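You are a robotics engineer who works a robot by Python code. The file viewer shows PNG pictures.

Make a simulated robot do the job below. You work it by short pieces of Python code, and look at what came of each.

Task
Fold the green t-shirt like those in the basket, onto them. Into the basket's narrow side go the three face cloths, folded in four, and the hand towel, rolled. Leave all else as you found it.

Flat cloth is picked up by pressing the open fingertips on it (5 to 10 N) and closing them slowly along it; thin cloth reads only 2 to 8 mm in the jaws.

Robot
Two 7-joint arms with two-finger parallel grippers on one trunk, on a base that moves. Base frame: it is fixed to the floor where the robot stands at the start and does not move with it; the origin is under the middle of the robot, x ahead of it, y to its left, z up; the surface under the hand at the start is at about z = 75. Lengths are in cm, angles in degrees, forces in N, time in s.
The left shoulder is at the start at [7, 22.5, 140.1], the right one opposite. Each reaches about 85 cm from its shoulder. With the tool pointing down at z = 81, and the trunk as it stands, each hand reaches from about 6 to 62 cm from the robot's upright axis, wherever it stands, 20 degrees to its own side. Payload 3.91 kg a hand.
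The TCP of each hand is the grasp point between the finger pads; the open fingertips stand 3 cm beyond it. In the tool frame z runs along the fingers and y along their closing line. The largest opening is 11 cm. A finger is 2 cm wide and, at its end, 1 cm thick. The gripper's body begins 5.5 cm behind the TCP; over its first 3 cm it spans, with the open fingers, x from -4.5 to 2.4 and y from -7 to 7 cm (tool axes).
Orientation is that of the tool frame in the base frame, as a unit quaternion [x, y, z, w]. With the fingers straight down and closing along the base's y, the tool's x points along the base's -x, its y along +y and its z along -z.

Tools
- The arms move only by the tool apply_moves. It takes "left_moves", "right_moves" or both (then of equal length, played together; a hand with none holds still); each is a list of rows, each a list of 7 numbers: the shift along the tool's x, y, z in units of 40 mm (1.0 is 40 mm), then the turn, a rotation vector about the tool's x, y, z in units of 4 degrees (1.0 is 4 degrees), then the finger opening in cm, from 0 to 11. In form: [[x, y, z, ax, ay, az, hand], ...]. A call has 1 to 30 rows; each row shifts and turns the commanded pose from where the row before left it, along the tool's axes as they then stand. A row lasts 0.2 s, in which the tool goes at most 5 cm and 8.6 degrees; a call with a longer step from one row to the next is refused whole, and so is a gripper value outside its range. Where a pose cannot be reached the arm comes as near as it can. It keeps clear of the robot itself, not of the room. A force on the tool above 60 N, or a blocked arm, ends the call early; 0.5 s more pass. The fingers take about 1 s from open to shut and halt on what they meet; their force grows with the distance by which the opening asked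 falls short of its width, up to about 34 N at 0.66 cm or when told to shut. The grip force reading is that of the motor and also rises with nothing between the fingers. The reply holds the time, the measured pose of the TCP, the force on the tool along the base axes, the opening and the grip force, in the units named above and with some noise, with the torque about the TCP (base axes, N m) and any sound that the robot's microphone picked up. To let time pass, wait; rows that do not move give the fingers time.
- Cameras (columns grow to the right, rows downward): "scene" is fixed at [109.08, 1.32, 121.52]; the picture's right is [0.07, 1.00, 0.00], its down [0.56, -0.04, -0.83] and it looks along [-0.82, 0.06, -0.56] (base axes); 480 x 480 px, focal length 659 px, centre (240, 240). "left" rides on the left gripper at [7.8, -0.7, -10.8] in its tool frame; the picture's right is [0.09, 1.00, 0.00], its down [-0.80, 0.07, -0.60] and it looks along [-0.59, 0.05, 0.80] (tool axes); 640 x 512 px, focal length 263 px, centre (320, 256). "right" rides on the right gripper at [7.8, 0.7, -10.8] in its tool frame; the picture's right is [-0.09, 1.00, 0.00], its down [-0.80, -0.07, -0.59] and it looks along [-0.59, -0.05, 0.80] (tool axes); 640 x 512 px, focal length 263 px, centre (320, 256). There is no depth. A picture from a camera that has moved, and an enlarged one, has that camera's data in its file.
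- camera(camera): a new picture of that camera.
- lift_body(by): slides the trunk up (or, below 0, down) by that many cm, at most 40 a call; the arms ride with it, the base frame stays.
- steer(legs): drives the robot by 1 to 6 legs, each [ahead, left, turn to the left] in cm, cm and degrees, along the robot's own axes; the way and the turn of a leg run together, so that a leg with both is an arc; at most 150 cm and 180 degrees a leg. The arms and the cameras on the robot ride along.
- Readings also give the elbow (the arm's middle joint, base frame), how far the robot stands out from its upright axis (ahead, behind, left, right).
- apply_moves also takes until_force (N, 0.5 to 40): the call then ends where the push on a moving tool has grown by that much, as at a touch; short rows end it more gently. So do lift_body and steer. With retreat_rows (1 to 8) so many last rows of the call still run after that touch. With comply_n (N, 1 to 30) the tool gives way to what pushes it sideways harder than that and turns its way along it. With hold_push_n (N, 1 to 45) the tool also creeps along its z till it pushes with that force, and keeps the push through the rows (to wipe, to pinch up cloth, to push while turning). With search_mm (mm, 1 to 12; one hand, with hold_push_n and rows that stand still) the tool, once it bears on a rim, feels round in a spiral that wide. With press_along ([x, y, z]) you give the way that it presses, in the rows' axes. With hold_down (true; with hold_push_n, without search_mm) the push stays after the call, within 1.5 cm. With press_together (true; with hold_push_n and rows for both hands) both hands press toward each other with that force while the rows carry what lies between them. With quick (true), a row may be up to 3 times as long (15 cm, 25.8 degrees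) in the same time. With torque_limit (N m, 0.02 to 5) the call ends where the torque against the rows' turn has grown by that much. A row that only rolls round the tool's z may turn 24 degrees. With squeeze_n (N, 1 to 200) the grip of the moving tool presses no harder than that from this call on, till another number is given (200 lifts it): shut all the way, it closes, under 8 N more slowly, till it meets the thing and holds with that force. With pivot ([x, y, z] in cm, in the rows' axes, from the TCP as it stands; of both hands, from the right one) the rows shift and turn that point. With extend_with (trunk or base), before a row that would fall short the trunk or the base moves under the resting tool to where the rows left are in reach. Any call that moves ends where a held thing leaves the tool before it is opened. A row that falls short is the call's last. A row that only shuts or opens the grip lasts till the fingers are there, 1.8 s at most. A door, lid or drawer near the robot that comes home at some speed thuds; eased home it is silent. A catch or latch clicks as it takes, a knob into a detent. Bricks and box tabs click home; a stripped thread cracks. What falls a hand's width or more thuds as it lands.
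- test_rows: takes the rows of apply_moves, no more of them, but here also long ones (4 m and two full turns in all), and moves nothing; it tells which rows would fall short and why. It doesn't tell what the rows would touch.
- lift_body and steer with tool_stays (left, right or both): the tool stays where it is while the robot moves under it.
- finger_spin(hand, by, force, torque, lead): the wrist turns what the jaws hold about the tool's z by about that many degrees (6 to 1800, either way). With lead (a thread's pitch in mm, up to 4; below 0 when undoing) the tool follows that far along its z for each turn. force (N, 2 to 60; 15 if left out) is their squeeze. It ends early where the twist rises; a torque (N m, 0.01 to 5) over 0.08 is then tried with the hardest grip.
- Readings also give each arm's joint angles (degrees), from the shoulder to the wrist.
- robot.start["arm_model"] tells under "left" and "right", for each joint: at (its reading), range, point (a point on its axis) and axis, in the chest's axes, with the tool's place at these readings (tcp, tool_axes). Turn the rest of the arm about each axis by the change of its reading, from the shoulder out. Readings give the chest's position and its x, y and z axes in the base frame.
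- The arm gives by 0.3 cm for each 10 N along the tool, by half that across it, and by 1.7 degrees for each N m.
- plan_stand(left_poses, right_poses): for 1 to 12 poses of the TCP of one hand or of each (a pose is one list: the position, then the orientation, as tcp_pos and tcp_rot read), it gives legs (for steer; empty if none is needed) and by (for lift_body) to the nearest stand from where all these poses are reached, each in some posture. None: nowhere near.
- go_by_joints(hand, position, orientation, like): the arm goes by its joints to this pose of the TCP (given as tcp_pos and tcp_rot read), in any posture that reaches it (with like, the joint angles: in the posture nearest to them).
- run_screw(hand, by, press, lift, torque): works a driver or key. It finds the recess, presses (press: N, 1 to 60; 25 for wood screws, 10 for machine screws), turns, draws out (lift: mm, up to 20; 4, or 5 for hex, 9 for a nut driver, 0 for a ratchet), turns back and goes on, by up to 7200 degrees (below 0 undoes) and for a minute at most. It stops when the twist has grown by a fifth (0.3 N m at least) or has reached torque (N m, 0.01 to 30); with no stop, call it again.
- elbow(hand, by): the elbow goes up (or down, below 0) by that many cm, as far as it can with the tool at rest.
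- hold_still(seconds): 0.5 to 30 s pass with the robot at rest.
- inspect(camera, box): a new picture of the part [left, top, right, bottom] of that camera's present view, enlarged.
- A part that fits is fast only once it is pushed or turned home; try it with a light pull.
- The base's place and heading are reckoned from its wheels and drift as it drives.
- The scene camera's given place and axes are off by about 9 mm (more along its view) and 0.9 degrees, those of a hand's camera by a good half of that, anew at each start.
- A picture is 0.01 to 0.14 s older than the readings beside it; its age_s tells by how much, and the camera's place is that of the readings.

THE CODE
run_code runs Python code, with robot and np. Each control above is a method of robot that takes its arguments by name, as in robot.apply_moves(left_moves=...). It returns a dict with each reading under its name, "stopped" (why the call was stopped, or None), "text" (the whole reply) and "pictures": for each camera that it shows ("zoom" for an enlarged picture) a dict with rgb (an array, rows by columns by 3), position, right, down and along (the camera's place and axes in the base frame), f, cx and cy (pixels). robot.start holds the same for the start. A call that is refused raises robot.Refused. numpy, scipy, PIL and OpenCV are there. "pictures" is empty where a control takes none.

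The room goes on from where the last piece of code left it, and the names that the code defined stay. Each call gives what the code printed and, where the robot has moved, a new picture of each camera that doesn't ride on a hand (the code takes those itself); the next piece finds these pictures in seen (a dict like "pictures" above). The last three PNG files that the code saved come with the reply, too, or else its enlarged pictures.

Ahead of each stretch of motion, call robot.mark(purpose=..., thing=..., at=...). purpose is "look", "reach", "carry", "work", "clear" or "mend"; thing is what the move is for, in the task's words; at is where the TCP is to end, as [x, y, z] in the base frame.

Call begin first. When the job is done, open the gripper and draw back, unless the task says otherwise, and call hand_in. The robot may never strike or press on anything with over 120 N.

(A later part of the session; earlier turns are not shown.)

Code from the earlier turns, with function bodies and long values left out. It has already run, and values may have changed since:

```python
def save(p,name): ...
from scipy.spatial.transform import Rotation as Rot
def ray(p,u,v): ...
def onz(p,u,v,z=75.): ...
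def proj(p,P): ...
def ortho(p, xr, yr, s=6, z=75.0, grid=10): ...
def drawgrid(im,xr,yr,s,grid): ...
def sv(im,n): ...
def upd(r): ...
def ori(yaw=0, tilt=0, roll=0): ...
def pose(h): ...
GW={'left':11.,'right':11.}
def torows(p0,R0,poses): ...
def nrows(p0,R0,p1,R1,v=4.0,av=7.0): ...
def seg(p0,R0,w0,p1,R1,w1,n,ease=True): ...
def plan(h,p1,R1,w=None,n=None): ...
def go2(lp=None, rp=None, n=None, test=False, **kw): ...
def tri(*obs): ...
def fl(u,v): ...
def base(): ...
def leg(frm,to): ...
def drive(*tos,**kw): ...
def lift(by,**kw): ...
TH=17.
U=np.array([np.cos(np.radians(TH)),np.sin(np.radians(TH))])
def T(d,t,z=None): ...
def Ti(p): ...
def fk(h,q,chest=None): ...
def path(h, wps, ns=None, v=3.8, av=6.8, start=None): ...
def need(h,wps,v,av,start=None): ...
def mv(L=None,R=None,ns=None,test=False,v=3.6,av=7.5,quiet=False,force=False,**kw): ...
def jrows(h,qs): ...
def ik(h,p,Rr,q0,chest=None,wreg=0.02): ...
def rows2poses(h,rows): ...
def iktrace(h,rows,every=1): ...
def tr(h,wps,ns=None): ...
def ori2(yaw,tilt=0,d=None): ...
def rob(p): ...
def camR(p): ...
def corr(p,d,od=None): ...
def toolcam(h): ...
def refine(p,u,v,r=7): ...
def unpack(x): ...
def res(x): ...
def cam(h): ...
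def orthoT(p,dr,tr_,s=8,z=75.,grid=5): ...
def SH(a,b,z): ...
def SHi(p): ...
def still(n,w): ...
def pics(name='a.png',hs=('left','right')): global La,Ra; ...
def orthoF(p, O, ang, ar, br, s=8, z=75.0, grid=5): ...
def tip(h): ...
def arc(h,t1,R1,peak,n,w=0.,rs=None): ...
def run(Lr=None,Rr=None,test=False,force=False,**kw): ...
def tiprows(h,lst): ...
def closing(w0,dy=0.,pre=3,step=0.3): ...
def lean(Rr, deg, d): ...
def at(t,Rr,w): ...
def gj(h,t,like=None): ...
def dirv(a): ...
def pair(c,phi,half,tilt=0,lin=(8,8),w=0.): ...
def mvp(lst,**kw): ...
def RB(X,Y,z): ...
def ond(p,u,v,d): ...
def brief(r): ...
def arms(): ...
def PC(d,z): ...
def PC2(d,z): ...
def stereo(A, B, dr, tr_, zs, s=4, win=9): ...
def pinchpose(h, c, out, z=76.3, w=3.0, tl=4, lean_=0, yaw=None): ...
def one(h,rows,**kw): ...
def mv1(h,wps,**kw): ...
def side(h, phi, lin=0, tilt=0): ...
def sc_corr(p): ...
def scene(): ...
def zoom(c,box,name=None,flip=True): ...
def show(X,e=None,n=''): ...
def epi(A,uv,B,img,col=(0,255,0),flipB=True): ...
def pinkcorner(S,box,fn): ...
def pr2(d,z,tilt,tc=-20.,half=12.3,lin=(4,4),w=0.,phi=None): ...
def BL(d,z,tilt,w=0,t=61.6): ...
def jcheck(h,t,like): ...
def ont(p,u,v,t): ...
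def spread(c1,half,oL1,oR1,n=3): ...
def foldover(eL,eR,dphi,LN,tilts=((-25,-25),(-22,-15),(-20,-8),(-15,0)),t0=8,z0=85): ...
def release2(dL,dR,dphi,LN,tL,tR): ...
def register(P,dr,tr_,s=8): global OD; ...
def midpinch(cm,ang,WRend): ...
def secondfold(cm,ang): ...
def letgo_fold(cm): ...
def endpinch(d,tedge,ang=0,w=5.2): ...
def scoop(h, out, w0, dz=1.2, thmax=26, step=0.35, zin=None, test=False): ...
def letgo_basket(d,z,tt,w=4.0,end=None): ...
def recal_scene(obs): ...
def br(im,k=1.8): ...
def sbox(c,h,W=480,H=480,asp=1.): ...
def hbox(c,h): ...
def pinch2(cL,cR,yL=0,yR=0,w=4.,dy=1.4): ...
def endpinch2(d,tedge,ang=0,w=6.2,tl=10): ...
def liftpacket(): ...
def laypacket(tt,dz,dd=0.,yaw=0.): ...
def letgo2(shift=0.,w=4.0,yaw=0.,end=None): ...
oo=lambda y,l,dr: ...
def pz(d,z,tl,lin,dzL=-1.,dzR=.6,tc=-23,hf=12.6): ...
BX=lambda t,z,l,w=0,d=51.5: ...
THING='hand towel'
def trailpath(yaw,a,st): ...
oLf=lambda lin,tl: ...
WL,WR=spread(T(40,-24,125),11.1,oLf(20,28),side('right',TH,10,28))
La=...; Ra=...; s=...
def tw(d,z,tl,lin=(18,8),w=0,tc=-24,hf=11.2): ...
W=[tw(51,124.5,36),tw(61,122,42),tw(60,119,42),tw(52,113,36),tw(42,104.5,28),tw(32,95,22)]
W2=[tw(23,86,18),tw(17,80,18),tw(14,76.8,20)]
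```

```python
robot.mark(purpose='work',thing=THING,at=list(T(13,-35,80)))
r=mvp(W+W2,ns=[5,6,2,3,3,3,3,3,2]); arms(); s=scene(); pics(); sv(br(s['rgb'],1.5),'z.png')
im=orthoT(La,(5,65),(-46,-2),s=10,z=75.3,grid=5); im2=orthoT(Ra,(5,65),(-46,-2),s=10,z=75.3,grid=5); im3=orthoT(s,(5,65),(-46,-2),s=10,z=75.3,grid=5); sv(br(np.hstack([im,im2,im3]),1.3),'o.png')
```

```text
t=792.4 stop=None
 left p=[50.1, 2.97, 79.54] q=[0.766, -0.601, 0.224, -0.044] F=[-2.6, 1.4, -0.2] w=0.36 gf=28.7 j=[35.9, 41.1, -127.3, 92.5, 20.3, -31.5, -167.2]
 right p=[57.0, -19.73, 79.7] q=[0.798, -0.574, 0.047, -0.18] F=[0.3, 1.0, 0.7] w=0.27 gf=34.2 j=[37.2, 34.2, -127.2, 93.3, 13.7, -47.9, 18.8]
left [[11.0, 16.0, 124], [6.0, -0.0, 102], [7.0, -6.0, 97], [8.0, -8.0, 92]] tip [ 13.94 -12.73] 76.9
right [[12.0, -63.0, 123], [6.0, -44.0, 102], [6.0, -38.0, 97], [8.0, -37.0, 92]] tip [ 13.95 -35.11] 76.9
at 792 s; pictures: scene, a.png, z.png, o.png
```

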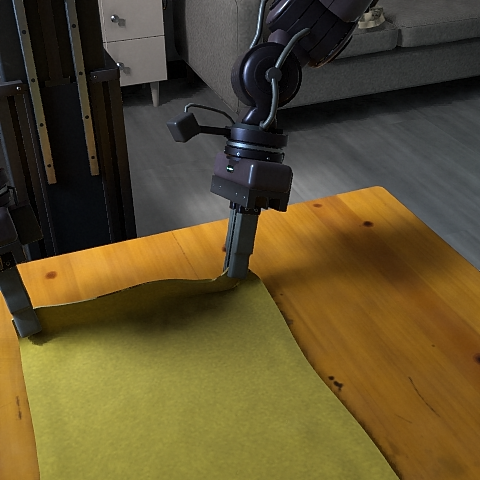

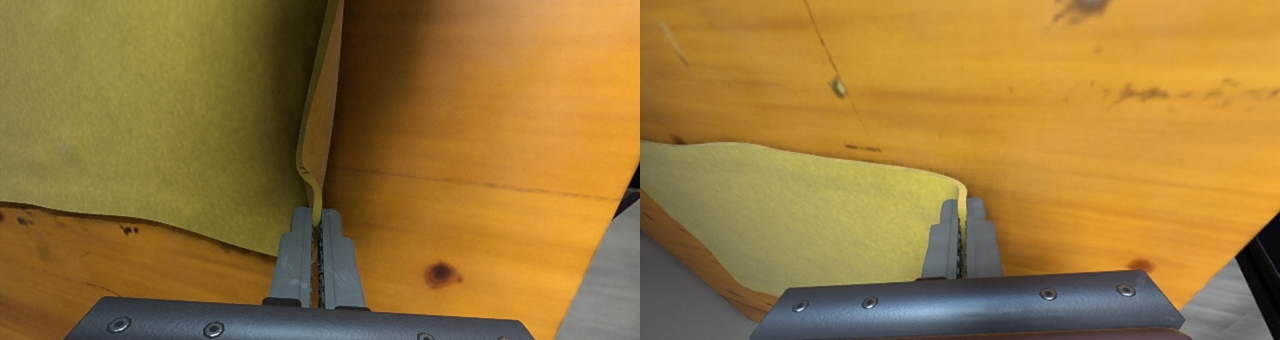

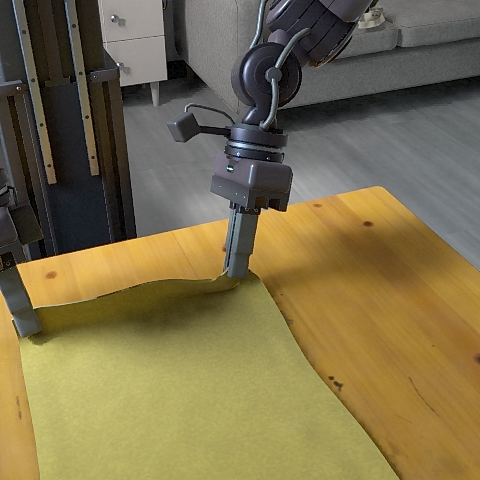

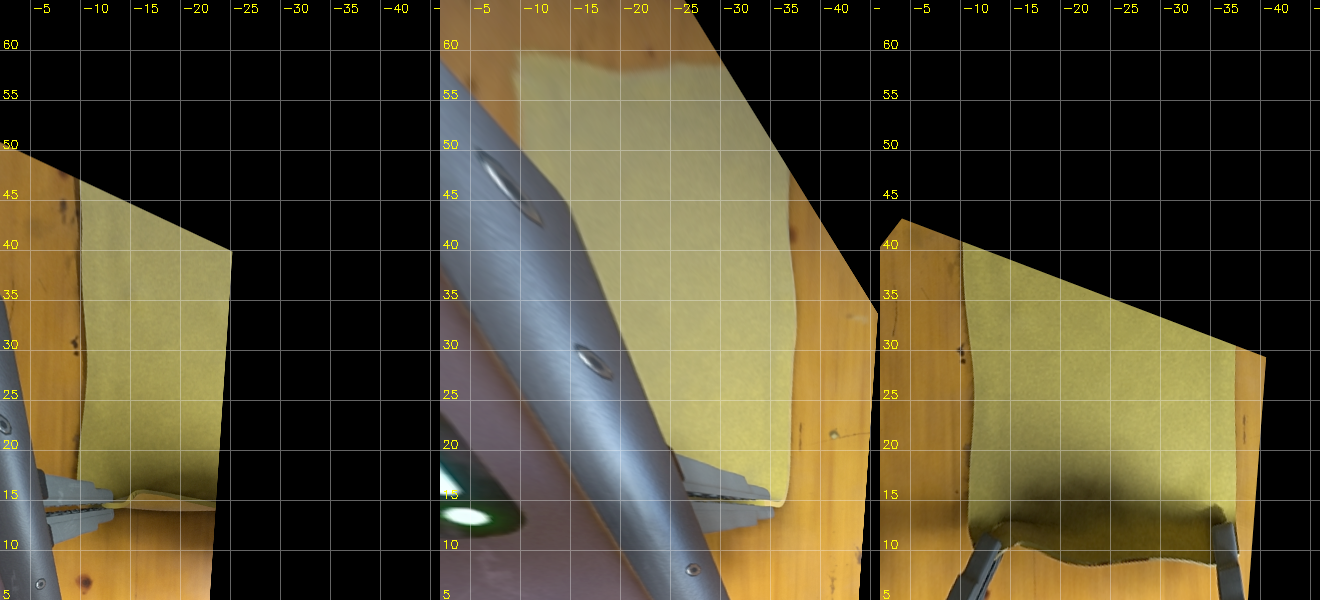

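```python
def wind_ori(h,yaw0,lam,phi):
    # yaw0: hand yaw when upright (closing along t); lam: inward lean; phi: spin, + = top goes away from the robot
    s=-1 if h=='left' else 1
    R=lean(ori(TH+yaw0),lam,TH+90*s)
    return R*Rot.from_euler('z',s*phi,degrees=True)
def longrows(h,lst):
    return tiprows(h,lst)
def testwind(h,yaws,X,z,lam,phis,Y=9.5):
    s=1 if h=='left' else -1
    lst=[(RB(X,s*Y,84),ori(TH+y,0),3) for y in yaws]; y0=yaws[-1]
    lst+=[(RB(X,s*Y,77),ori(TH+y0),3),(RB(X,s*Y,84),wind_ori(h,y0,lam/2,phis[0]/2),0)]
    n0=len(lst); lst+=[(RB(X,s*Y,z),wind_ori(h,y0,lam,p),0) for p in phis]
    t=robot.test_rows(**{h+'_moves':longrows(h,lst)})['text']
    import re
    m=re.search(r'row (\d+)',t); print(h,X,z,lam,'first bad phi',(phis[int(m.group(1))-1-n0] if int(m.group(1))>n0 else 'pre') if m else None,t[:170])
for X in(32,45):
  for lam in(90,70):
    testwind('left',[-225,-180],X,89,lam,list(range(60,361,20)))
    testwind('right',[135,180],X,89,lam,list(range(60,361,20)))
for X in(32,45):
  for lam in(90,70):
    testwind('right',[45,0],X,89,lam,[-p for p in range(60,421,20)])
```

```text
left 32 89 90 first bad phi 320 left hand would fall short: row 18, 19, 20 (row 18: the arm would meet the robot's body; short by 0.0 cm and 15.0 degrees; another posture of the arm reaches the last pos
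right 32 89 90 first bad phi 320 right hand would fall short: row 18, 19, 20 (row 18: the arm would meet the robot's body; short by 0.0 cm and 15.0 degrees; another posture of the arm reaches the last po
left 32 89 70 first bad phi 300 left hand would fall short: row 17, 18, 19, 20 (row 17: joint 5, 7 at its end (1 is at the shoulder); short by 0.1 cm and 6.0 degrees; another posture of the arm reaches 
right 32 89 70 first bad phi 300 right hand would fall short: row 17, 18, 19, 20 (row 17: joint 5, 7 at its end (1 is at the shoulder); short by 0.1 cm and 6.0 degrees; another posture of the arm reaches
left 45 89 90 first bad phi 60 left hand would fall short: row 5, 6, 7, 8, 9, 10, 11, 12, 13, 14, 15, 16, 17, 18, 19, 20 (row 5: the arm is stretched; short by 0.3 cm and 8.0 degrees; the last pose is 
right 45 89 90 first bad phi 60 right hand would fall short: row 5, 6, 7, 8, 9, 10, 11, 12, 13, 14, 15, 16, 17, 18, 19, 20 (row 5: joint 4 at its end (1 is at the shoulder); short by 0.3 cm and 8.0 degr
left 45 89 70 first bad phi 300 left hand would fall short: row 17, 18, 19, 20 (row 17: joint 7 at its end (1 is at the shoulder); short by 0.1 cm and 7.0 degrees; another posture of the arm reaches the
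right 45 89 70 first bad phi 300 right hand would fall short: row 17, 18, 19, 20 (row 17: joint 7 at its end (1 is at the shoulder); short by 0.1 cm and 8.0 degrees; another posture of the arm reaches th
right 32 89 90 first bad phi -360 right hand would fall short: row 20, 21, 22, 23 (row 20: joint 7 at its end (1 is at the shoulder); short by 0.0 cm and 6.0 degrees; another posture of the arm reaches th
right 32 89 70 first bad phi -340 right hand would fall short: row 19, 20, 21, 22, 23 (row 19: joint 3, 7 at its end (1 is at the shoulder); short by 0.1 cm and 16.0 degrees; another posture of the arm re
right 45 89 90 first bad phi -60 right hand would fall short: row 5, 6, 7, 8, 9, 10, 11, 12, 13, 14, 15, 16, 17, 18, 19, 20, 21, 22, 23 (row 5: the arm is stretched; short by 0.3 cm and 6.0 degrees; the 
right 45 89 70 first bad phi -380 right hand would fall short: row 21, 22, 23 (row 21: joint 7 at its end (1 is at the shoulder); short by 0.1 cm and 11.0 degrees; another posture of the arm reaches the l
at 792 s; pictures: scene
```

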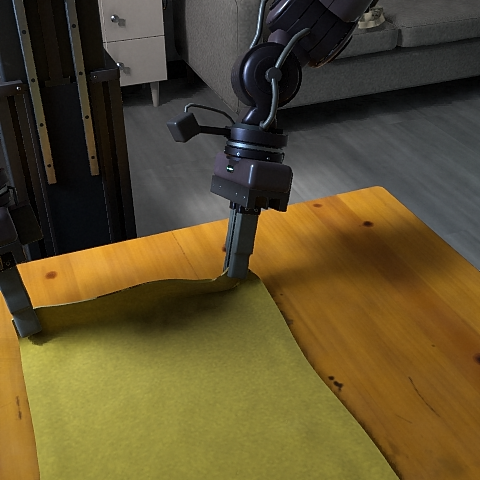

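```python
robot.mark(purpose='reach',thing=THING,at=list(T(12.5,-35.5,79)))
def hv(h,d,t,z,yaw,w,lin=4,tl=0):
    s=-1 if h=='left' else 1
    return at(T(d,t,z),lean(lean(ori(TH+yaw),lin,TH+90*s),tl,TH),w)
a=[tw(13.9,77,20,w=2.6),tw(13.6,77.1,20,w=2.6),tw(11.8,78,18,w=2.8),tw(10,81,12,w=3.2)]
WL=[x[0] for x in a]+[hv('left',11,-11.8,83,-225,4,10,6),hv('left',12,-11.8,81,-180,4.4)]
WR=[x[1] for x in a]+[hv('right',11,-35.5,83,135,4,6,6),hv('right',12,-35.5,81,180,4.4)]
ns=[2,2,2,2,6,6]
if mv(WL,WR,test=True,ns=ns):
    mv(WL,WR,ns=ns); arms(); s=scene(); pics()
    im=orthoT(La,(4,24),(-22,-2),s=22,z=75.3,grid=2); im2=orthoT(Ra,(4,24),(-46,-26),s=22,z=75.3,grid=2); sv(br(np.hstack([im,im2]),1.2),'o.png')
    sv(br(orthoT(s,(4,34),(-44,-4),s=16,z=75.3,grid=2),1.3),'z.png')
```

```text
[2, 2, 2, 2, 6, 6] every row is in reach
t=796.9 stop=None
 left p=[49.04, 2.9, 83.98] q=[0.988, 0.149, 0.006, 0.033] F=[-4.0, 0.1, -0.9] w=4.47 gf=0.1 j=[21.4, 45.2, -86.3, 102.0, -36.8, -47.5, -61.9]
 right p=[56.15, -20.2, 83.97] q=[0.988, 0.148, -0.003, -0.034] F=[1.4, 0.4, 1.6] w=4.31 gf=0.1 j=[53.5, 31.0, -126.1, 101.2, -33.1, -38.1, -31.8]
left [[6.0, 18.0, 123], [14.0, -5.0, 108], [12.0, -10.0, 103], [12.0, -11.0, 98]] tip [ 11.95 -11.77] 81.0
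right [[18.0, -61.0, 127], [16.0, -40.0, 109], [12.0, -37.0, 103], [12.0, -37.0, 98]] tip [ 12.   -35.53] 81.0
at 797 s; pictures: scene, a.png, o.png, z.png
```

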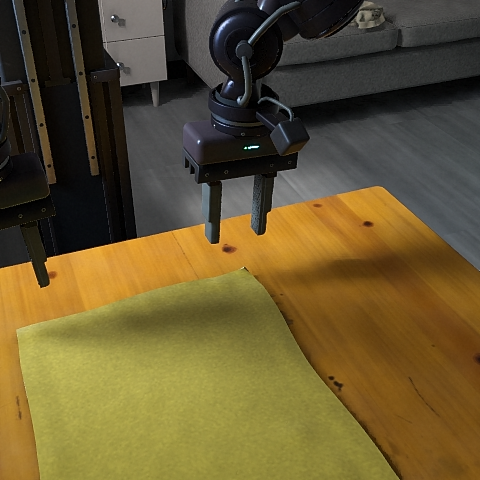

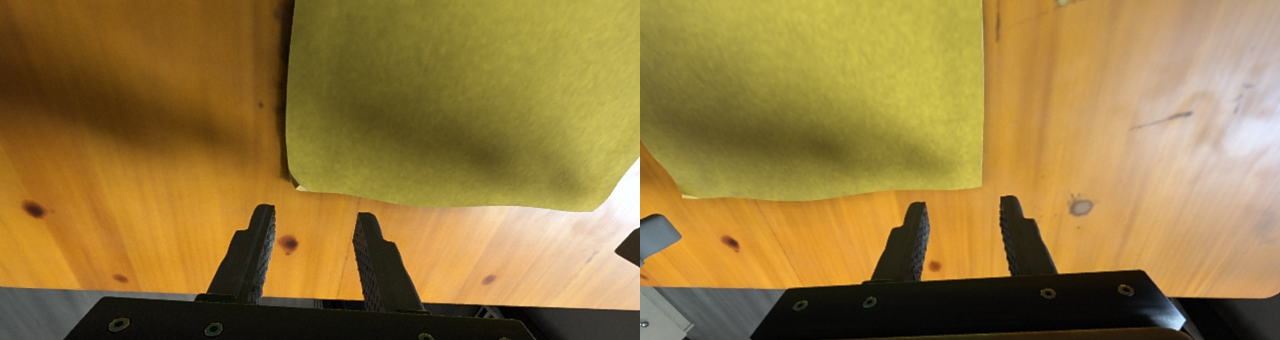

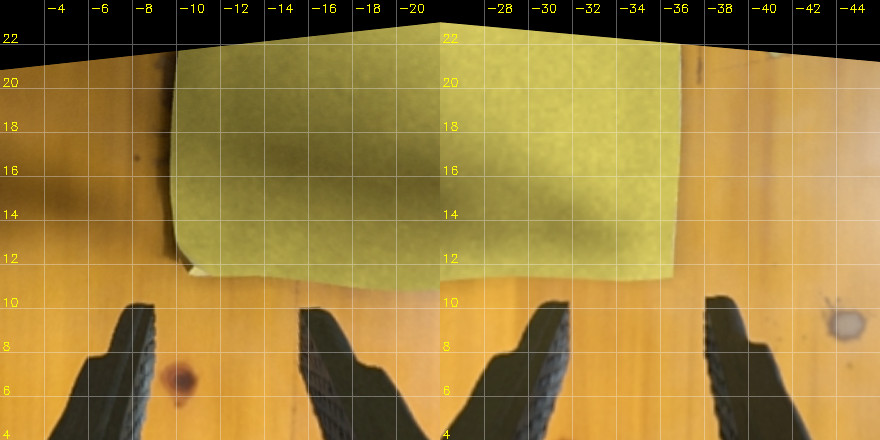

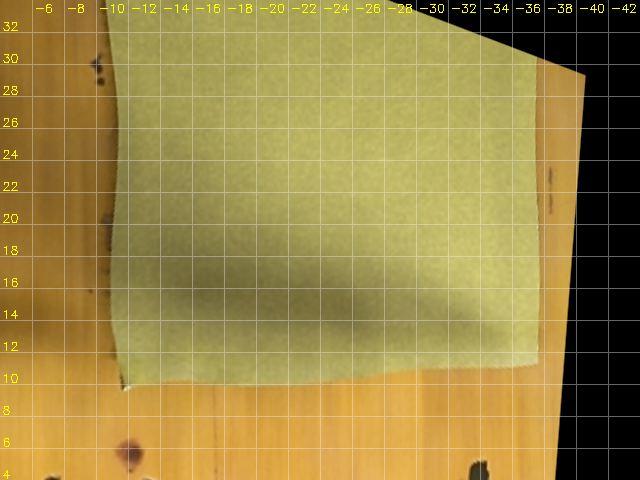

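```python
TC=-23.2
def wp(d,z,lam,phi,half=9.8,w=0.,tc=None):
    tc=TC if tc is None else tc
    return at(T(d,tc+half,z),wind_ori('left',-180,lam,phi),w),at(T(d,tc-half,z),wind_ori('right',180,lam,phi),w)
def testlong(lst):
    a=torows(*pose('left'),[x[0] for x in lst]); b=torows(*pose('right'),[x[1] for x in lst])
    print(robot.test_rows(left_moves=a,right_moves=b)['text'])
for dm in(20,25):
    testlong([wp(12.3,76,4,0),wp(14,81,35,10),wp(17,86,65,35),wp(dm,89,88,70)]+[wp(dm,89,88,p) for p in range(100,301,25)]+[wp(dm-3,84,80,300),wp(dm-7,78.5,68,295)])
robot.mark(purpose='reach',thing=THING,at=list(T(12.3,-34.9,78)))
w=4.6
mv([hv('left',12.3,-11.5,76.3,-180,w)],[hv('right',12.3,-34.9,76.3,180,w)],ns=[3])
run(still(8,w),still(8,w),hold_push_n=7); print(tip('left')[2],tip('right')[2])
r=run(closing(w,2.0,pre=1),closing(w,-2.0,pre=1),hold_push_n=8,squeeze_n=30)
z1=zoom('left',[220,110,420,270]); z2=zoom('right',[220,110,420,270]); sv(br(np.hstack([z1['rgb'],z2['rgb']]),1.3),'a.png'); arms()
```

```text
every row is in reach
left hand would fall short: row 14 (row 14: joint 7 at its end (1 is at the shoulder); short by 1.1 cm and 1.0 degrees; another posture of the arm reaches the last pose; with extend_with the robot looks for a place from which the rows are in reach)
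t=798.1 stop=None
 left p=[49.37, 3.25, 79.28] q=[0.988, 0.149, 0.006, 0.033] F=[-0.3, 0.9, -1.1] w=4.47 gf=0.0 j=[21.0, 40.7, -89.1, 91.4, -29.6, -42.8, -67.9]
 right p=[56.23, -19.45, 79.31] q=[0.989, 0.147, -0.009, -0.034] F=[2.1, 0.4, 1.1] w=4.61 gf=0.0 j=[48.7, 25.9, -126.5, 89.8, -28.6, -33.8, -35.2]
t=799.9 stop=None
 left p=[49.38, 3.2, 78.21] q=[0.988, 0.149, 0.007, 0.033] F=[-1.1, 2.2, 3.5] w=4.47 gf=0.1 j=[20.7, 39.4, -89.7, 88.7, -28.1, -41.8, -69.0]
 right p=[56.19, -19.39, 78.21] q=[0.989, 0.147, -0.007, -0.032] F=[3.0, -0.9, 6.6] w=4.61 gf=0.1 j=[47.5, 24.6, -126.7, 87.0, -27.5, -33.0, -35.9]
75.21683153190199 75.21643283443395
t=803.5 stop=None
 left p=[50.01, 1.28, 78.25] q=[0.989, 0.146, 0.004, 0.036] F=[-2.2, 1.1, 7.0] w=0.48 gf=31.1 j=[20.7, 36.6, -89.1, 87.6, -29.6, -42.8, -68.1]
 right p=[55.62, -17.53, 78.25] q=[0.988, 0.148, -0.008, -0.034] F=[1.7, -2.0, 7.7] w=0.43 gf=28.9 j=[46.5, 22.1, -125.1, 85.7, -29.4, -33.6, -34.7]
left [[7.0, 14.0, 120], [14.0, -7.0, 102], [12.0, -12.0, 97], [12.0, -12.0, 92]] tip [ 12.39 -13.61] 75.3
right [[17.0, -57.0, 124], [15.0, -37.0, 103], [12.0, -34.0, 97], [12.0, -34.0, 92]] tip [ 12.25 -32.82] 75.3
at 804 s; pictures: scene, a.png
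```

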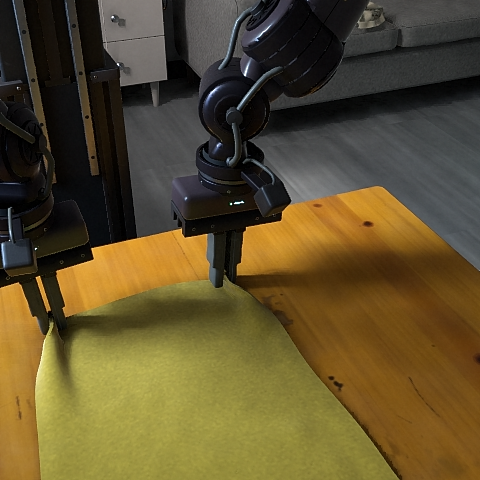

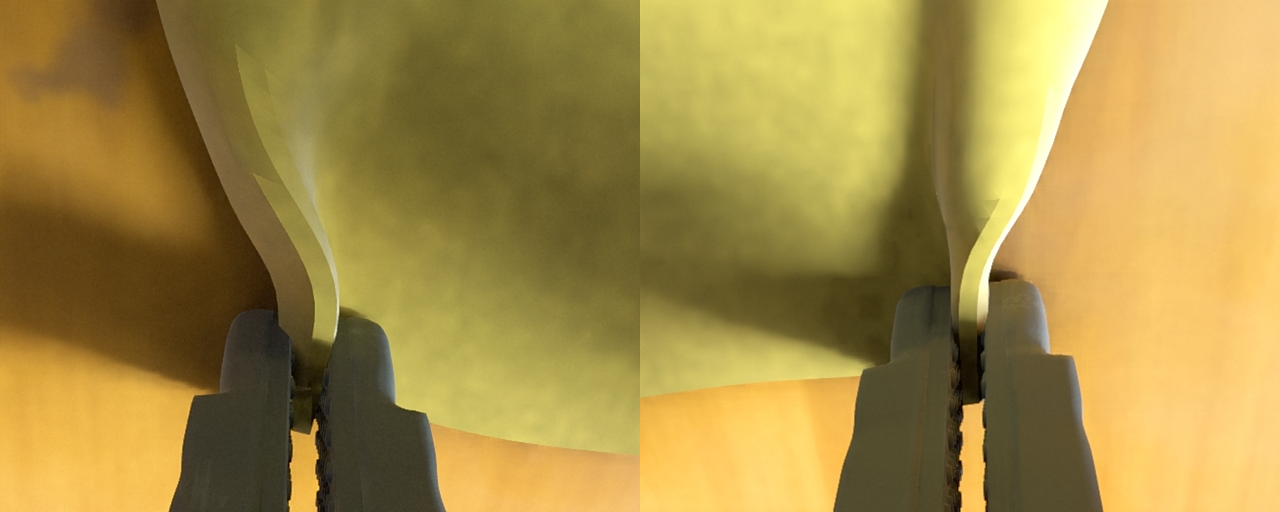

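```python
robot.mark(purpose='work',thing=THING,at=list(T(20,TC-13,89)))
W=[wp(13.5,80,30,5,9.7),wp(16.5,85.5,62,30,9.8),wp(20,89,88,65,9.9)]
r=mvp(W,ns=[4,6,6]); arms()
s=scene(); sv(br(s['rgb'],1.5),'z0.png')
def spinrows(deg,step=16):
    n=int(np.ceil(abs(deg)/step)); a=deg/n/4
    return [[0,0,0,0,0,-a,0.]]*n,[[0,0,0,0,0,a,0.]]*n
a,b=spinrows(235)
if run(a,b,test=True): r=run(a,b); arms()
s=scene(); c=proj(s,T(20,TC,86))[0]; z=zoom('scene',sbox(c,170)); sv(br(z['rgb'],1.5),'z.png')
z1=zoom('left',[200,100,440,292]); z2=zoom('right',[200,100,440,292]); sv(br(np.hstack([z1['rgb'],z2['rgb']]),1.3),'a.png')
```

```text
t=807.7 stop=None
 left p=[56.26, 6.46, 88.92] q=[0.543, 0.472, -0.28, 0.636] F=[-1.4, 2.4, -1.3] w=0.41 gf=29.3 j=[19.3, 39.5, -76.3, 53.4, -37.0, 71.4, -33.1]
 right p=[63.94, -18.25, 88.87] q=[0.656, -0.295, -0.454, -0.526] F=[6.7, -4.0, -2.2] w=0.43 gf=29.2 j=[22.3, 40.5, -91.0, 60.0, 0.8, 68.6, -2.8]
left [[6.0, 15.0, 121], [20.0, 11.0, 97], [19.0, 9.0, 90], [20.0, 3.0, 89]] tip [ 19.9  -13.27] 88.8
right [[7.0, -65.0, 122], [17.0, -58.0, 96], [20.0, -55.0, 90], [20.0, -50.0, 89]] tip [ 20.03 -33.15] 88.8
every row is in reach
t=811.6 stop=None
 left p=[56.25, 6.49, 88.87] q=[0.669, -0.264, 0.435, 0.542] F=[1.3, 1.5, -2.0] w=0.38 gf=28.6 j=[24.7, 26.3, -74.4, 28.6, -77.7, 74.9, 163.6]
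 right p=[64.0, -18.22, 88.81] q=[-0.563, -0.447, -0.256, 0.646] F=[6.3, -1.6, -3.0] w=0.43 gf=29.0 j=[20.7, 25.3, -62.1, 32.5, -77.4, 63.3, 166.5]
left [[10.0, 9.0, 119], [25.0, 10.0, 95], [20.0, 9.0, 90], [20.0, 3.0, 89]] tip [ 19.9  -13.24] 88.8
right [[9.0, -59.0, 118], [24.0, -58.0, 95], [20.0, -55.0, 90], [20.0, -50.0, 89]] tip [ 20.09 -33.14] 88.7
at 812 s; pictures: scene, z0.png, z.png, a.png
```

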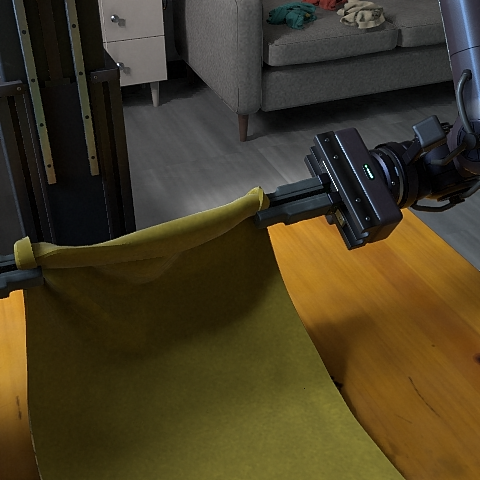

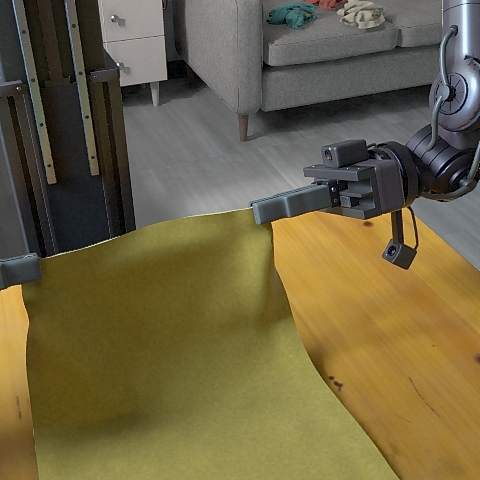

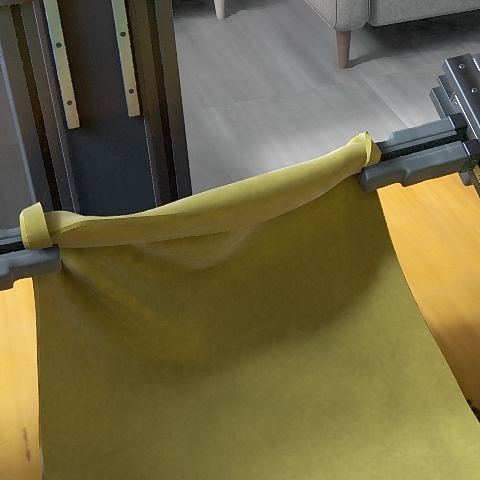

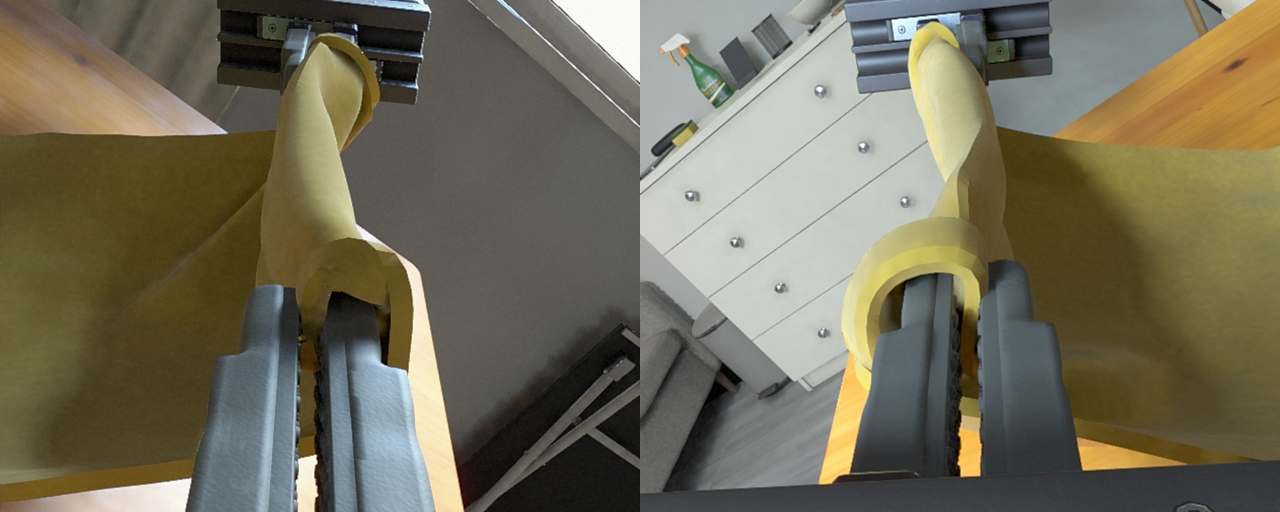

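```python
robot.mark(purpose='work',thing=THING,at=list(T(13,TC-13,78.5)))
W=[wp(17,84.5,80,298,10.0),wp(13.8,80,70,296,10.0),wp(13,77.6,65,295,10.0)]
if mvp(W,test=True,ns=[3,3,3]):
    r=mvp(W,ns=[3,3,3]); arms()
s=scene(); c=proj(s,T(15,TC,78))[0]; z=zoom('scene',sbox(c,150)); sv(br(z['rgb'],1.5),'z.png')
z1=zoom('left',[200,100,440,292]); z2=zoom('right',[200,100,440,292]); sv(br(np.hstack([z1['rgb'],z2['rgb']]),1.3),'a.png')
```

```text
[3, 3, 3] every row is in reach
t=814.0 stop=None
 left p=[49.75, 4.25, 78.87] q=[0.77, -0.343, 0.353, 0.405] F=[-1.0, 1.7, -0.1] w=0.36 gf=28.4 j=[3.3, 26.9, -39.0, 39.2, -65.3, 29.8, 163.1]
 right p=[57.1, -20.07, 78.99] q=[0.638, 0.552, 0.217, -0.491] F=[6.1, -2.2, 0.1] w=0.43 gf=28.3 j=[0.5, 23.6, -33.1, 42.2, -65.6, 22.7, 163.2]
left [[1.0, 10.0, 117], [15.0, 11.0, 92], [13.0, 7.0, 87], [13.0, 2.0, 85]] tip [ 13.02 -13.2 ] 77.6
right [[-0.0, -58.0, 116], [15.0, -58.0, 92], [13.0, -53.0, 87], [13.0, -48.0, 85]] tip [ 12.94 -33.17] 77.7
at 814 s; pictures: scene, z.png, a.png
```

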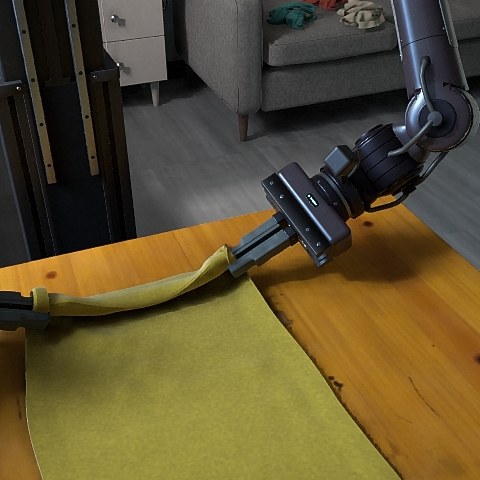

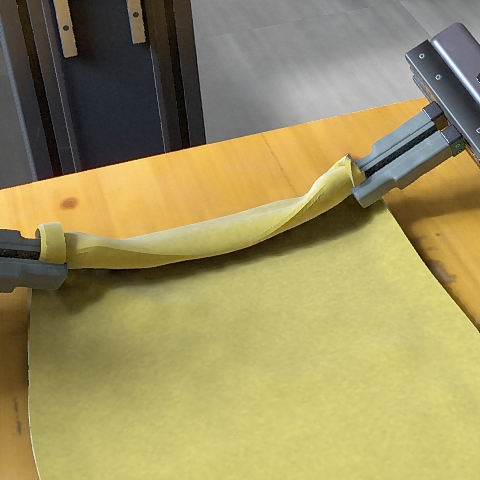

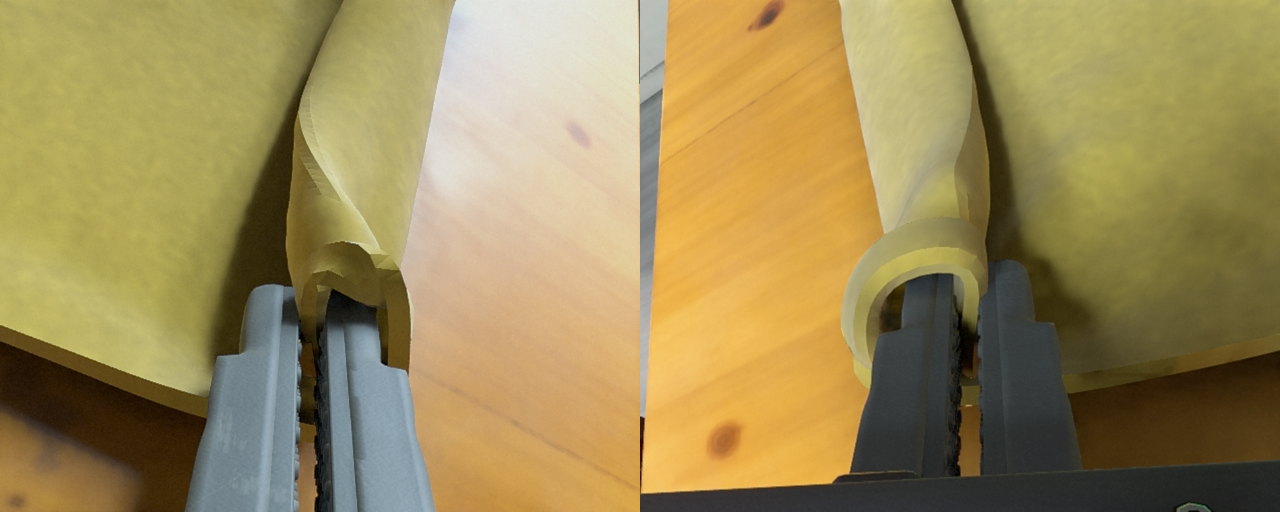

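```python
robot.mark(purpose='clear',thing=THING,at=list(T(14.5,TC-18,80)))
W=[wp(14.6,76.95,58,295,10.0),wp(14.6,76.95,58,295,10.0,1.5),wp(14.6,76.95,58,295,10.2,1.5),wp(14.5,77.1,58,293,13.8,1.5),wp(14.5,79,58,285,16.5,2)]
if mvp(W,test=True,ns=[3,2,2,4,2]):
    r=mvp(W,ns=[3,2,2,4,2]); arms()
s=scene(); c=proj(s,T(15,TC,77))[0]; z=zoom('scene',sbox(c,150)); sv(br(z['rgb'],1.5),'z.png')
z1=zoom('left',[200,60,440,252]); z2=zoom('right',[200,60,440,252]); sv(br(np.hstack([z1['rgb'],z2['rgb']]),1.3),'a.png')
```

```text
[3, 2, 2, 4, 2] every row is in reach
t=817.4 stop=None
 left p=[49.29, 10.75, 80.65] q=[0.765, -0.426, 0.347, 0.337] F=[-1.8, 0.8, -2.0] w=1.97 gf=0.1 j=[-2.9, 32.9, -24.6, 49.5, -70.1, 17.3, 154.8]
 right p=[60.47, -25.71, 80.51] q=[0.604, 0.632, 0.237, -0.424] F=[4.8, -1.6, -1.2] w=2.04 gf=0.1 j=[-4.8, 29.9, -22.4, 52.5, -68.7, 13.3, 155.6]
left [[-2.0, 13.0, 118], [16.0, 17.0, 96], [14.0, 12.0, 91], [14.0, 7.0, 88]] tip [14.47 -6.67] 79.1
right [[-3.0, -62.0, 118], [15.0, -64.0, 96], [14.0, -58.0, 91], [14.0, -54.0, 88]] tip [ 14.51 -39.72] 78.9
at 817 s; pictures: scene, z.png, a.png
```

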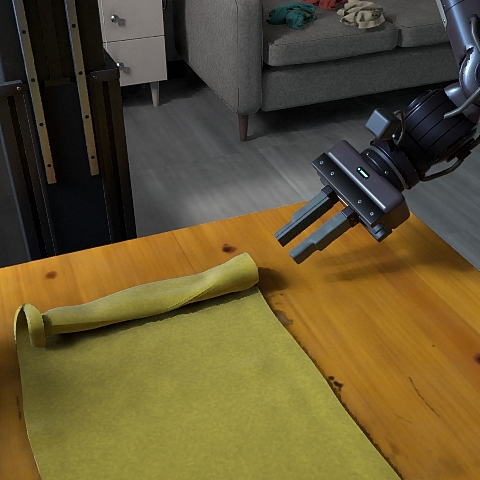

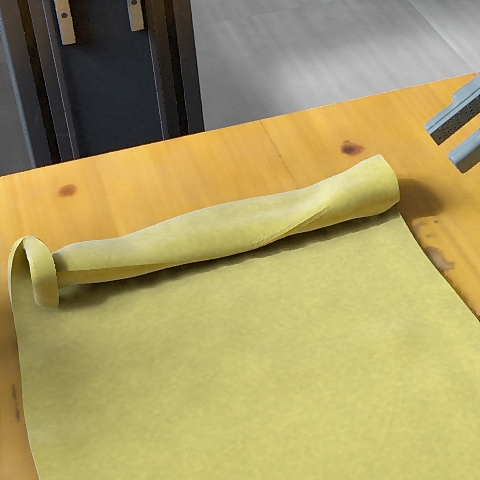

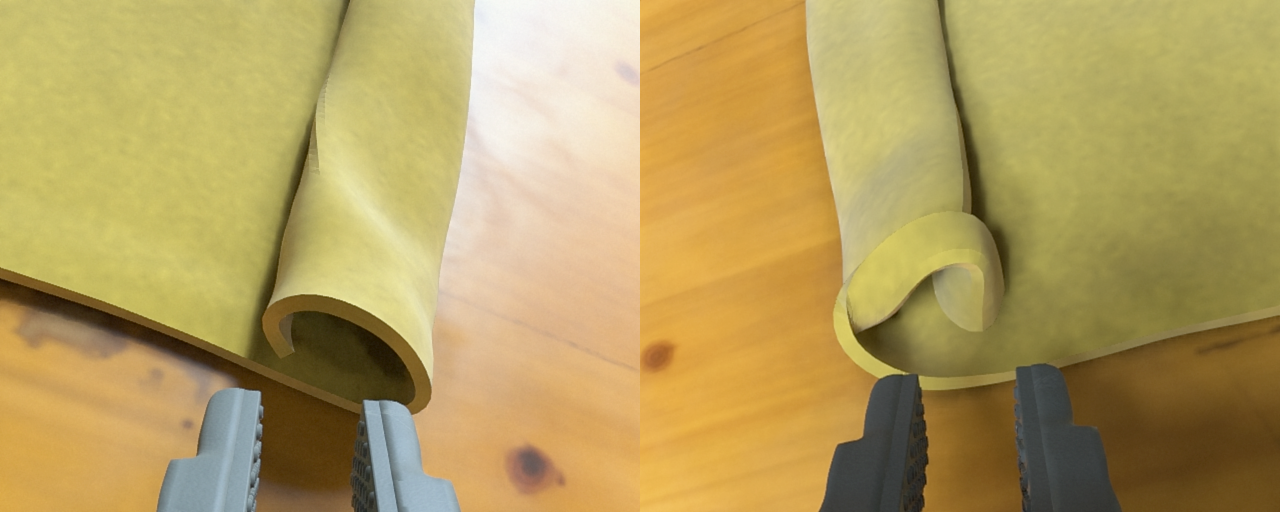

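```python
La=cam('left'); Ra=cam('right')
# coil ends from the hand views
for n,(u,v) in dict(top=(325,293),front=(263,325),rear=(431,392)).items(): print('L',n,ont(z1,u,v,-10.1).round(1))
for n,(u,v) in dict(top=(300,212),front=(363,290),rear=(193,315)).items(): print('R',n,ont(z2,u,v,-36).round(1))
sv(br(orthoT(s,(6,30),(-42,-4),s=18,z=76.3,grid=2),1.4),'o.png')
AL=66
oS=lambda a=AL,yaw=0:lean(ori(TH+180+yaw),a,TH+yaw)
for dz in(10,20,25):
    q=np.array([50,30,-120,90,-20,-60,-40.])
    for X in(32,40,50,60,68,75):
        t=at(RB(X,1,77+dz),oS(),0); q,e,ea=ik('right',t[0],t[1],q); p,Rr,pts=fk('right',q)
        print(dz,X,np.round(q),round(e,1),round(ea,1),'elbow',(Ti(pts[3])-Ti(base())).round(0),round(pts[3][2]-dz),'j5',round(pts[4][2]-dz))
```

```text
L top [ 14.8 -10.1  79.3]
L front [ 15.9 -10.1  77.4]
L rear [ 11.1 -10.1  77.1]
R top [ 15.2 -36.   80.9]
R front [ 15.9 -36.   77.8]
R rear [ 11.6 -36.   79. ]
10 32 [  47.   -9. -147.   77.  -19.  -98.  -16.] 0.1 0.2 elbow [ 27. -17.] 113 j5 92
10 40 [  53.   -9. -147.   73.  -18.  -88.  -16.] 0.0 0.0 elbow [ 29. -17.] 115 j5 93
10 50 [  58.   -9. -147.   62.  -11.  -74.  -24.] 0.1 0.2 elbow [ 31. -17.] 117 j5 93
10 60 [  56.  -11. -147.   42.   -7.  -57.  -29.] 0.1 0.0 elbow [ 30. -16.] 116 j5 93
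10 68 [  45.  -18. -146.   10.   -2.  -36.  -37.] 1.4 0.9 elbow [ 26. -13.] 113 j5 93
10 75 [  49.  -17. -140.    7.   -1.  -28.  -42.] 5.6 2.8 elbow [ 27. -13.] 114 j5 95
20 32 [  56.   -0. -136.  100.  -20. -109.  -24.] 0.0 0.1 elbow [ 31. -22.] 106 j5 91
20 40 [  64.    1. -135.   96.  -21.  -97.  -24.] 0.0 0.0 elbow [ 33. -22.] 110 j5 92
20 50 [  71.    1. -135.   87.  -20.  -82.  -25.] 0.0 0.0 elbow [ 35. -22.] 113 j5 93
20 60 [  74.   -2. -137.   71.  -17.  -66.  -27.] 0.0 0.0 elbow [ 35. -21.] 114 j5 93
20 68 [  71.   -7. -139.   52.  -14.  -52.  -30.] 0.1 0.0 elbow [ 34. -18.] 113 j5 93
20 75 [  61.  -15. -139.   20.   -9.  -33.  -37.] 0.3 0.1 elbow [ 31. -14.] 109 j5 92
25 32 [  58.    4. -130.  110.  -23. -113.  -28.] 0.0 0.1 elbow [ 32. -24.] 102 j5 90
25 40 [  66.    7. -128.  106.  -24. -101.  -28.] 0.0 0.0 elbow [ 34. -25.] 106 j5 91
25 50 [  74.    7. -128.   96.  -23.  -85.  -29.] 0.0 0.0 elbow [ 35. -25.] 110 j5 92
25 60 [  78.    4. -130.   81.  -20.  -69.  -31.] 0.0 0.0 elbow [ 36. -24.] 112 j5 93
25 68 [  78.   -1. -132.   64.  -16.  -55.  -34.] 0.0 0.0 elbow [ 36. -21.] 111 j5 92
25 75 [  73.   -7. -133.   41.  -13.  -41.  -38.] 0.1 0.0 elbow [ 35. -18.] 109 j5 92
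at 817 s; pictures: o.png
```

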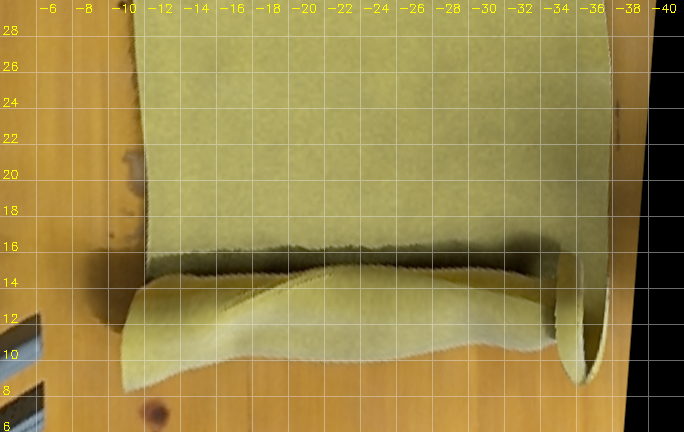

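```python
show(*tri((z1,*fl(*fl(325,293))),(z,384,157)),n='left top'); show(*tri((z1,283,356),(z,398,203)),n='left hem corner')
def circ(obsL):
    # fit a circle (d,z,r) in the section to tangent rays given as (pic,u,v), lying on the table
    from scipy.optimize import least_squares
    def f(x):
        out=[]
        for p,u,v in obsL:
            o,dr=ray(p,u,v); o2=np.array([Ti(o)[0],o[2]]); d2=np.array([np.dot(dr[:2],U),dr[2]]); d2/=np.linalg.norm(d2)
            w=np.array([x[0],75+x[1]])-o2; out.append(abs(w[0]*d2[1]-w[1]*d2[0])-x[1])
        return out
    return least_squares(f,[13.5,1.5]).x
for n,a,b in(('t-15',(320,182),(320,226)),('mid',(220,204),(220,255)),('t-30',(120,238),(120,276))):
    x=circ([(z,*a),(z,*b)]); print(n,'d %.1f r %.2f'%tuple(x),Ti(onz(z,*b,76)))
# left cam silhouettes (rays nearly along the roll) at t=-17,-23
Lw=zoom('left',[200,0,440,192]); sv(br(Lw['rgb'],1.3),'l.png')
```

```text
left top d,t,z= [ 13.8 -11.7  78.8] [52.6, 18.6]
left hem corner d,t,z= [ 14.5 -11.3  75.7] [26.3, 10.6]
t-15 d 12.6 r 1.47 [ 14.33 -17.52]
mid d 13.0 r 1.65 [ 14.81 -24.58]
t-30 d 12.9 r 1.20 [ 14.51 -31.04]
at 817 s; pictures: l.png
```

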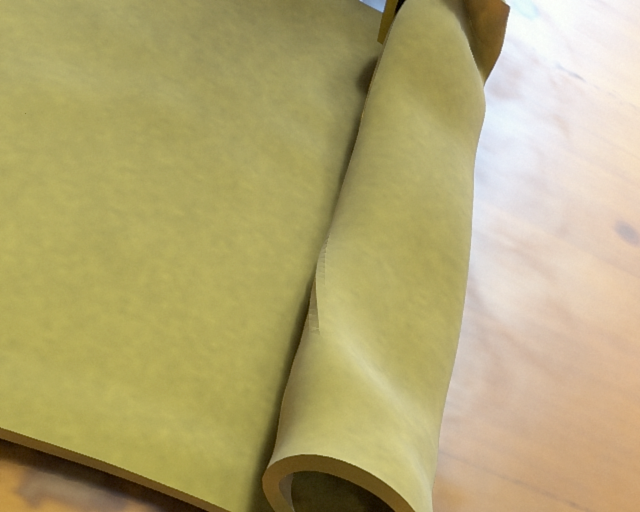

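```python
TC=-23.8
robot.mark(purpose='reach',thing=THING,at=list(T(27,TC,101)))
p,Rr=pose('right')
mv1('right',[at(T(18,-39,93),wind_ori('right',180,45,255),6)],ns=[5])
tg=at(T(30,TC,100),oS(),11)
q=jcheck('right',tg,[62,5,-128,96,-28,-92,-30])
```

```text
t=818.9 stop=None
 left p=[49.29, 10.7, 80.64] q=[0.765, -0.425, 0.347, 0.338] F=[-1.4, 1.6, -2.3] w=1.97 gf=0.1 j=[-2.9, 32.9, -24.7, 49.4, -70.1, 17.3, 154.8]
 right p=[63.44, -23.54, 95.15] q=[0.45, 0.808, 0.263, -0.276] F=[3.4, -2.6, -1.0] w=5.96 gf=0.0 j=[-20.5, 43.4, -10.5, 104.7, -66.0, -6.0, 163.8]
[  64.25    5.34 -130.57  103.12  -25.65 -101.15  -24.32] 0.011445845990891658 0.019361659175705967
[np.float64(18.0), np.float64(-39.0), np.float64(93.0)] [np.float64(-8.0), np.float64(-68.0), np.float64(123.0)] [np.float64(18.0), np.float64(-54.0), np.float64(109.0)]
[np.float64(19.0), np.float64(-30.0), np.float64(92.0)] [np.float64(-3.0), np.float64(-65.0), np.float64(120.0)] [np.float64(20.0), np.float64(-44.0), np.float64(109.0)]
[np.float64(20.0), np.float64(-22.0), np.float64(92.0)] [np.float64(2.0), np.float64(-61.0), np.float64(118.0)] [np.float64(20.0), np.float64(-33.0), np.float64(111.0)]
[np.float64(21.0), np.float64(-17.0), np.float64(93.0)] [np.float64(9.0), np.float64(-58.0), np.float64(118.0)] [np.float64(17.0), np.float64(-25.0), np.float64(113.0)]
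[np.float64(22.0), np.float64(-16.0), np.float64(94.0)] [np.float64(15.0), np.float64(-55.0), np.float64(121.0)] [np.float64(13.0), np.float64(-21.0), np.float64(114.0)]
[np.float64(25.0), np.float64(-19.0), np.float64(96.0)] [np.float64(20.0), np.float64(-52.0), np.float64(125.0)] [np.float64(10.0), np.float64(-20.0), np.float64(112.0)]
[np.float64(30.0), np.float64(-24.0), np.float64(100.0)] [np.float64(24.0), np.float64(-49.0), np.float64(130.0)] [np.float64(10.0), np.float64(-24.0), np.float64(109.0)]
at 819 s; pictures: scene
```

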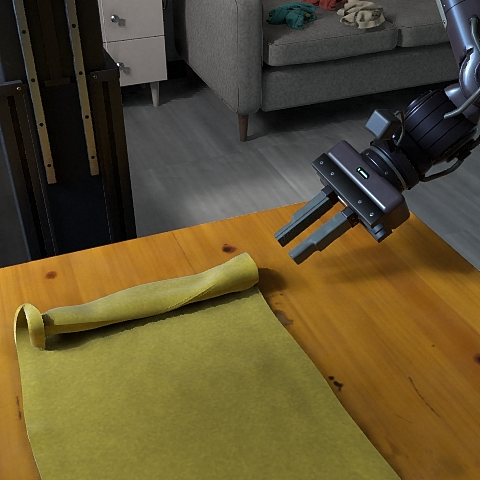

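```python
tg=at(T(32,TC,100),oS(),11)
gj('right',tg,like=[66,14,-124,100,-35,-92,-35]); GW['right']=6.
r=drive([*T(-29,-24.2),TH],tool_stays='left'); r=lift(-17,tool_stays='left'); print(Ti(base())); arms(); pics()
```

```text
t=823.6 stop=None
 left p=[49.26, 10.79, 80.61] q=[0.765, -0.425, 0.347, 0.338] F=[0.4, 1.0, -1.3] w=1.97 gf=0.1 j=[-3.2, 32.9, -24.5, 49.7, -70.0, 17.3, 154.8]
 right p=[69.17, -3.68, 101.2] q=[0.83, 0.125, 0.538, -0.08] F=[2.3, 3.5, -2.2] w=5.96 gf=0.0 j=[65.1, 5.9, -129.0, 101.9, -30.8, -99.1, -20.7]
[28.7, 22.8, 118.4] [71.9, -29.1, 130.3]
t=827.4 stop=None
 left p=[49.07, 10.82, 80.49] q=[0.765, -0.423, 0.349, 0.337] F=[-1.2, 0.7, -0.5] w=1.97 gf=0.1 j=[31.8, 22.9, -71.5, 16.0, -61.5, 49.7, 166.0]
 right p=[56.84, -7.34, 101.25] q=[0.829, 0.127, 0.539, -0.081] F=[2.2, 3.3, -2.8] w=5.96 gf=0.1 j=[65.0, 6.0, -129.0, 102.1, -30.8, -99.4, -20.8]
 base [20.75, -19.65, 17.0] out [45.0, 26.0, 44.0, 31.0]
t=828.7 stop=None
 left p=[49.05, 10.86, 80.46] q=[0.765, -0.423, 0.349, 0.337] F=[-0.7, -0.1, -1.3] w=1.97 gf=0.0 j=[28.0, 24.8, -45.6, 18.0, -75.2, 27.9, 153.0]
 right p=[56.8, -7.28, 99.31] q=[0.83, 0.127, 0.538, -0.081] F=[1.1, 1.3, -0.1] w=5.96 gf=0.0 j=[65.0, 6.0, -128.9, 102.2, -30.7, -99.4, -20.9]
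 chest [20.87, -19.28, 142.13] [30.9, 18.9, 118.2] [59.7, -32.7, 128.3]
[-21.7  -24.87]
left [[-1.0, 9.0, 118], [16.0, 16.0, 96], [14.0, 12.0, 91], [14.0, 7.0, 88]] tip [14.28 -6.5 ] 78.9
right [[12.0, -49.0, 128], [3.0, -26.0, 113], [-1.0, -24.0, 107], [4.0, -24.0, 105]] tip [ 19.13 -23.56] 98.1
at 829 s; pictures: scene, a.png
```

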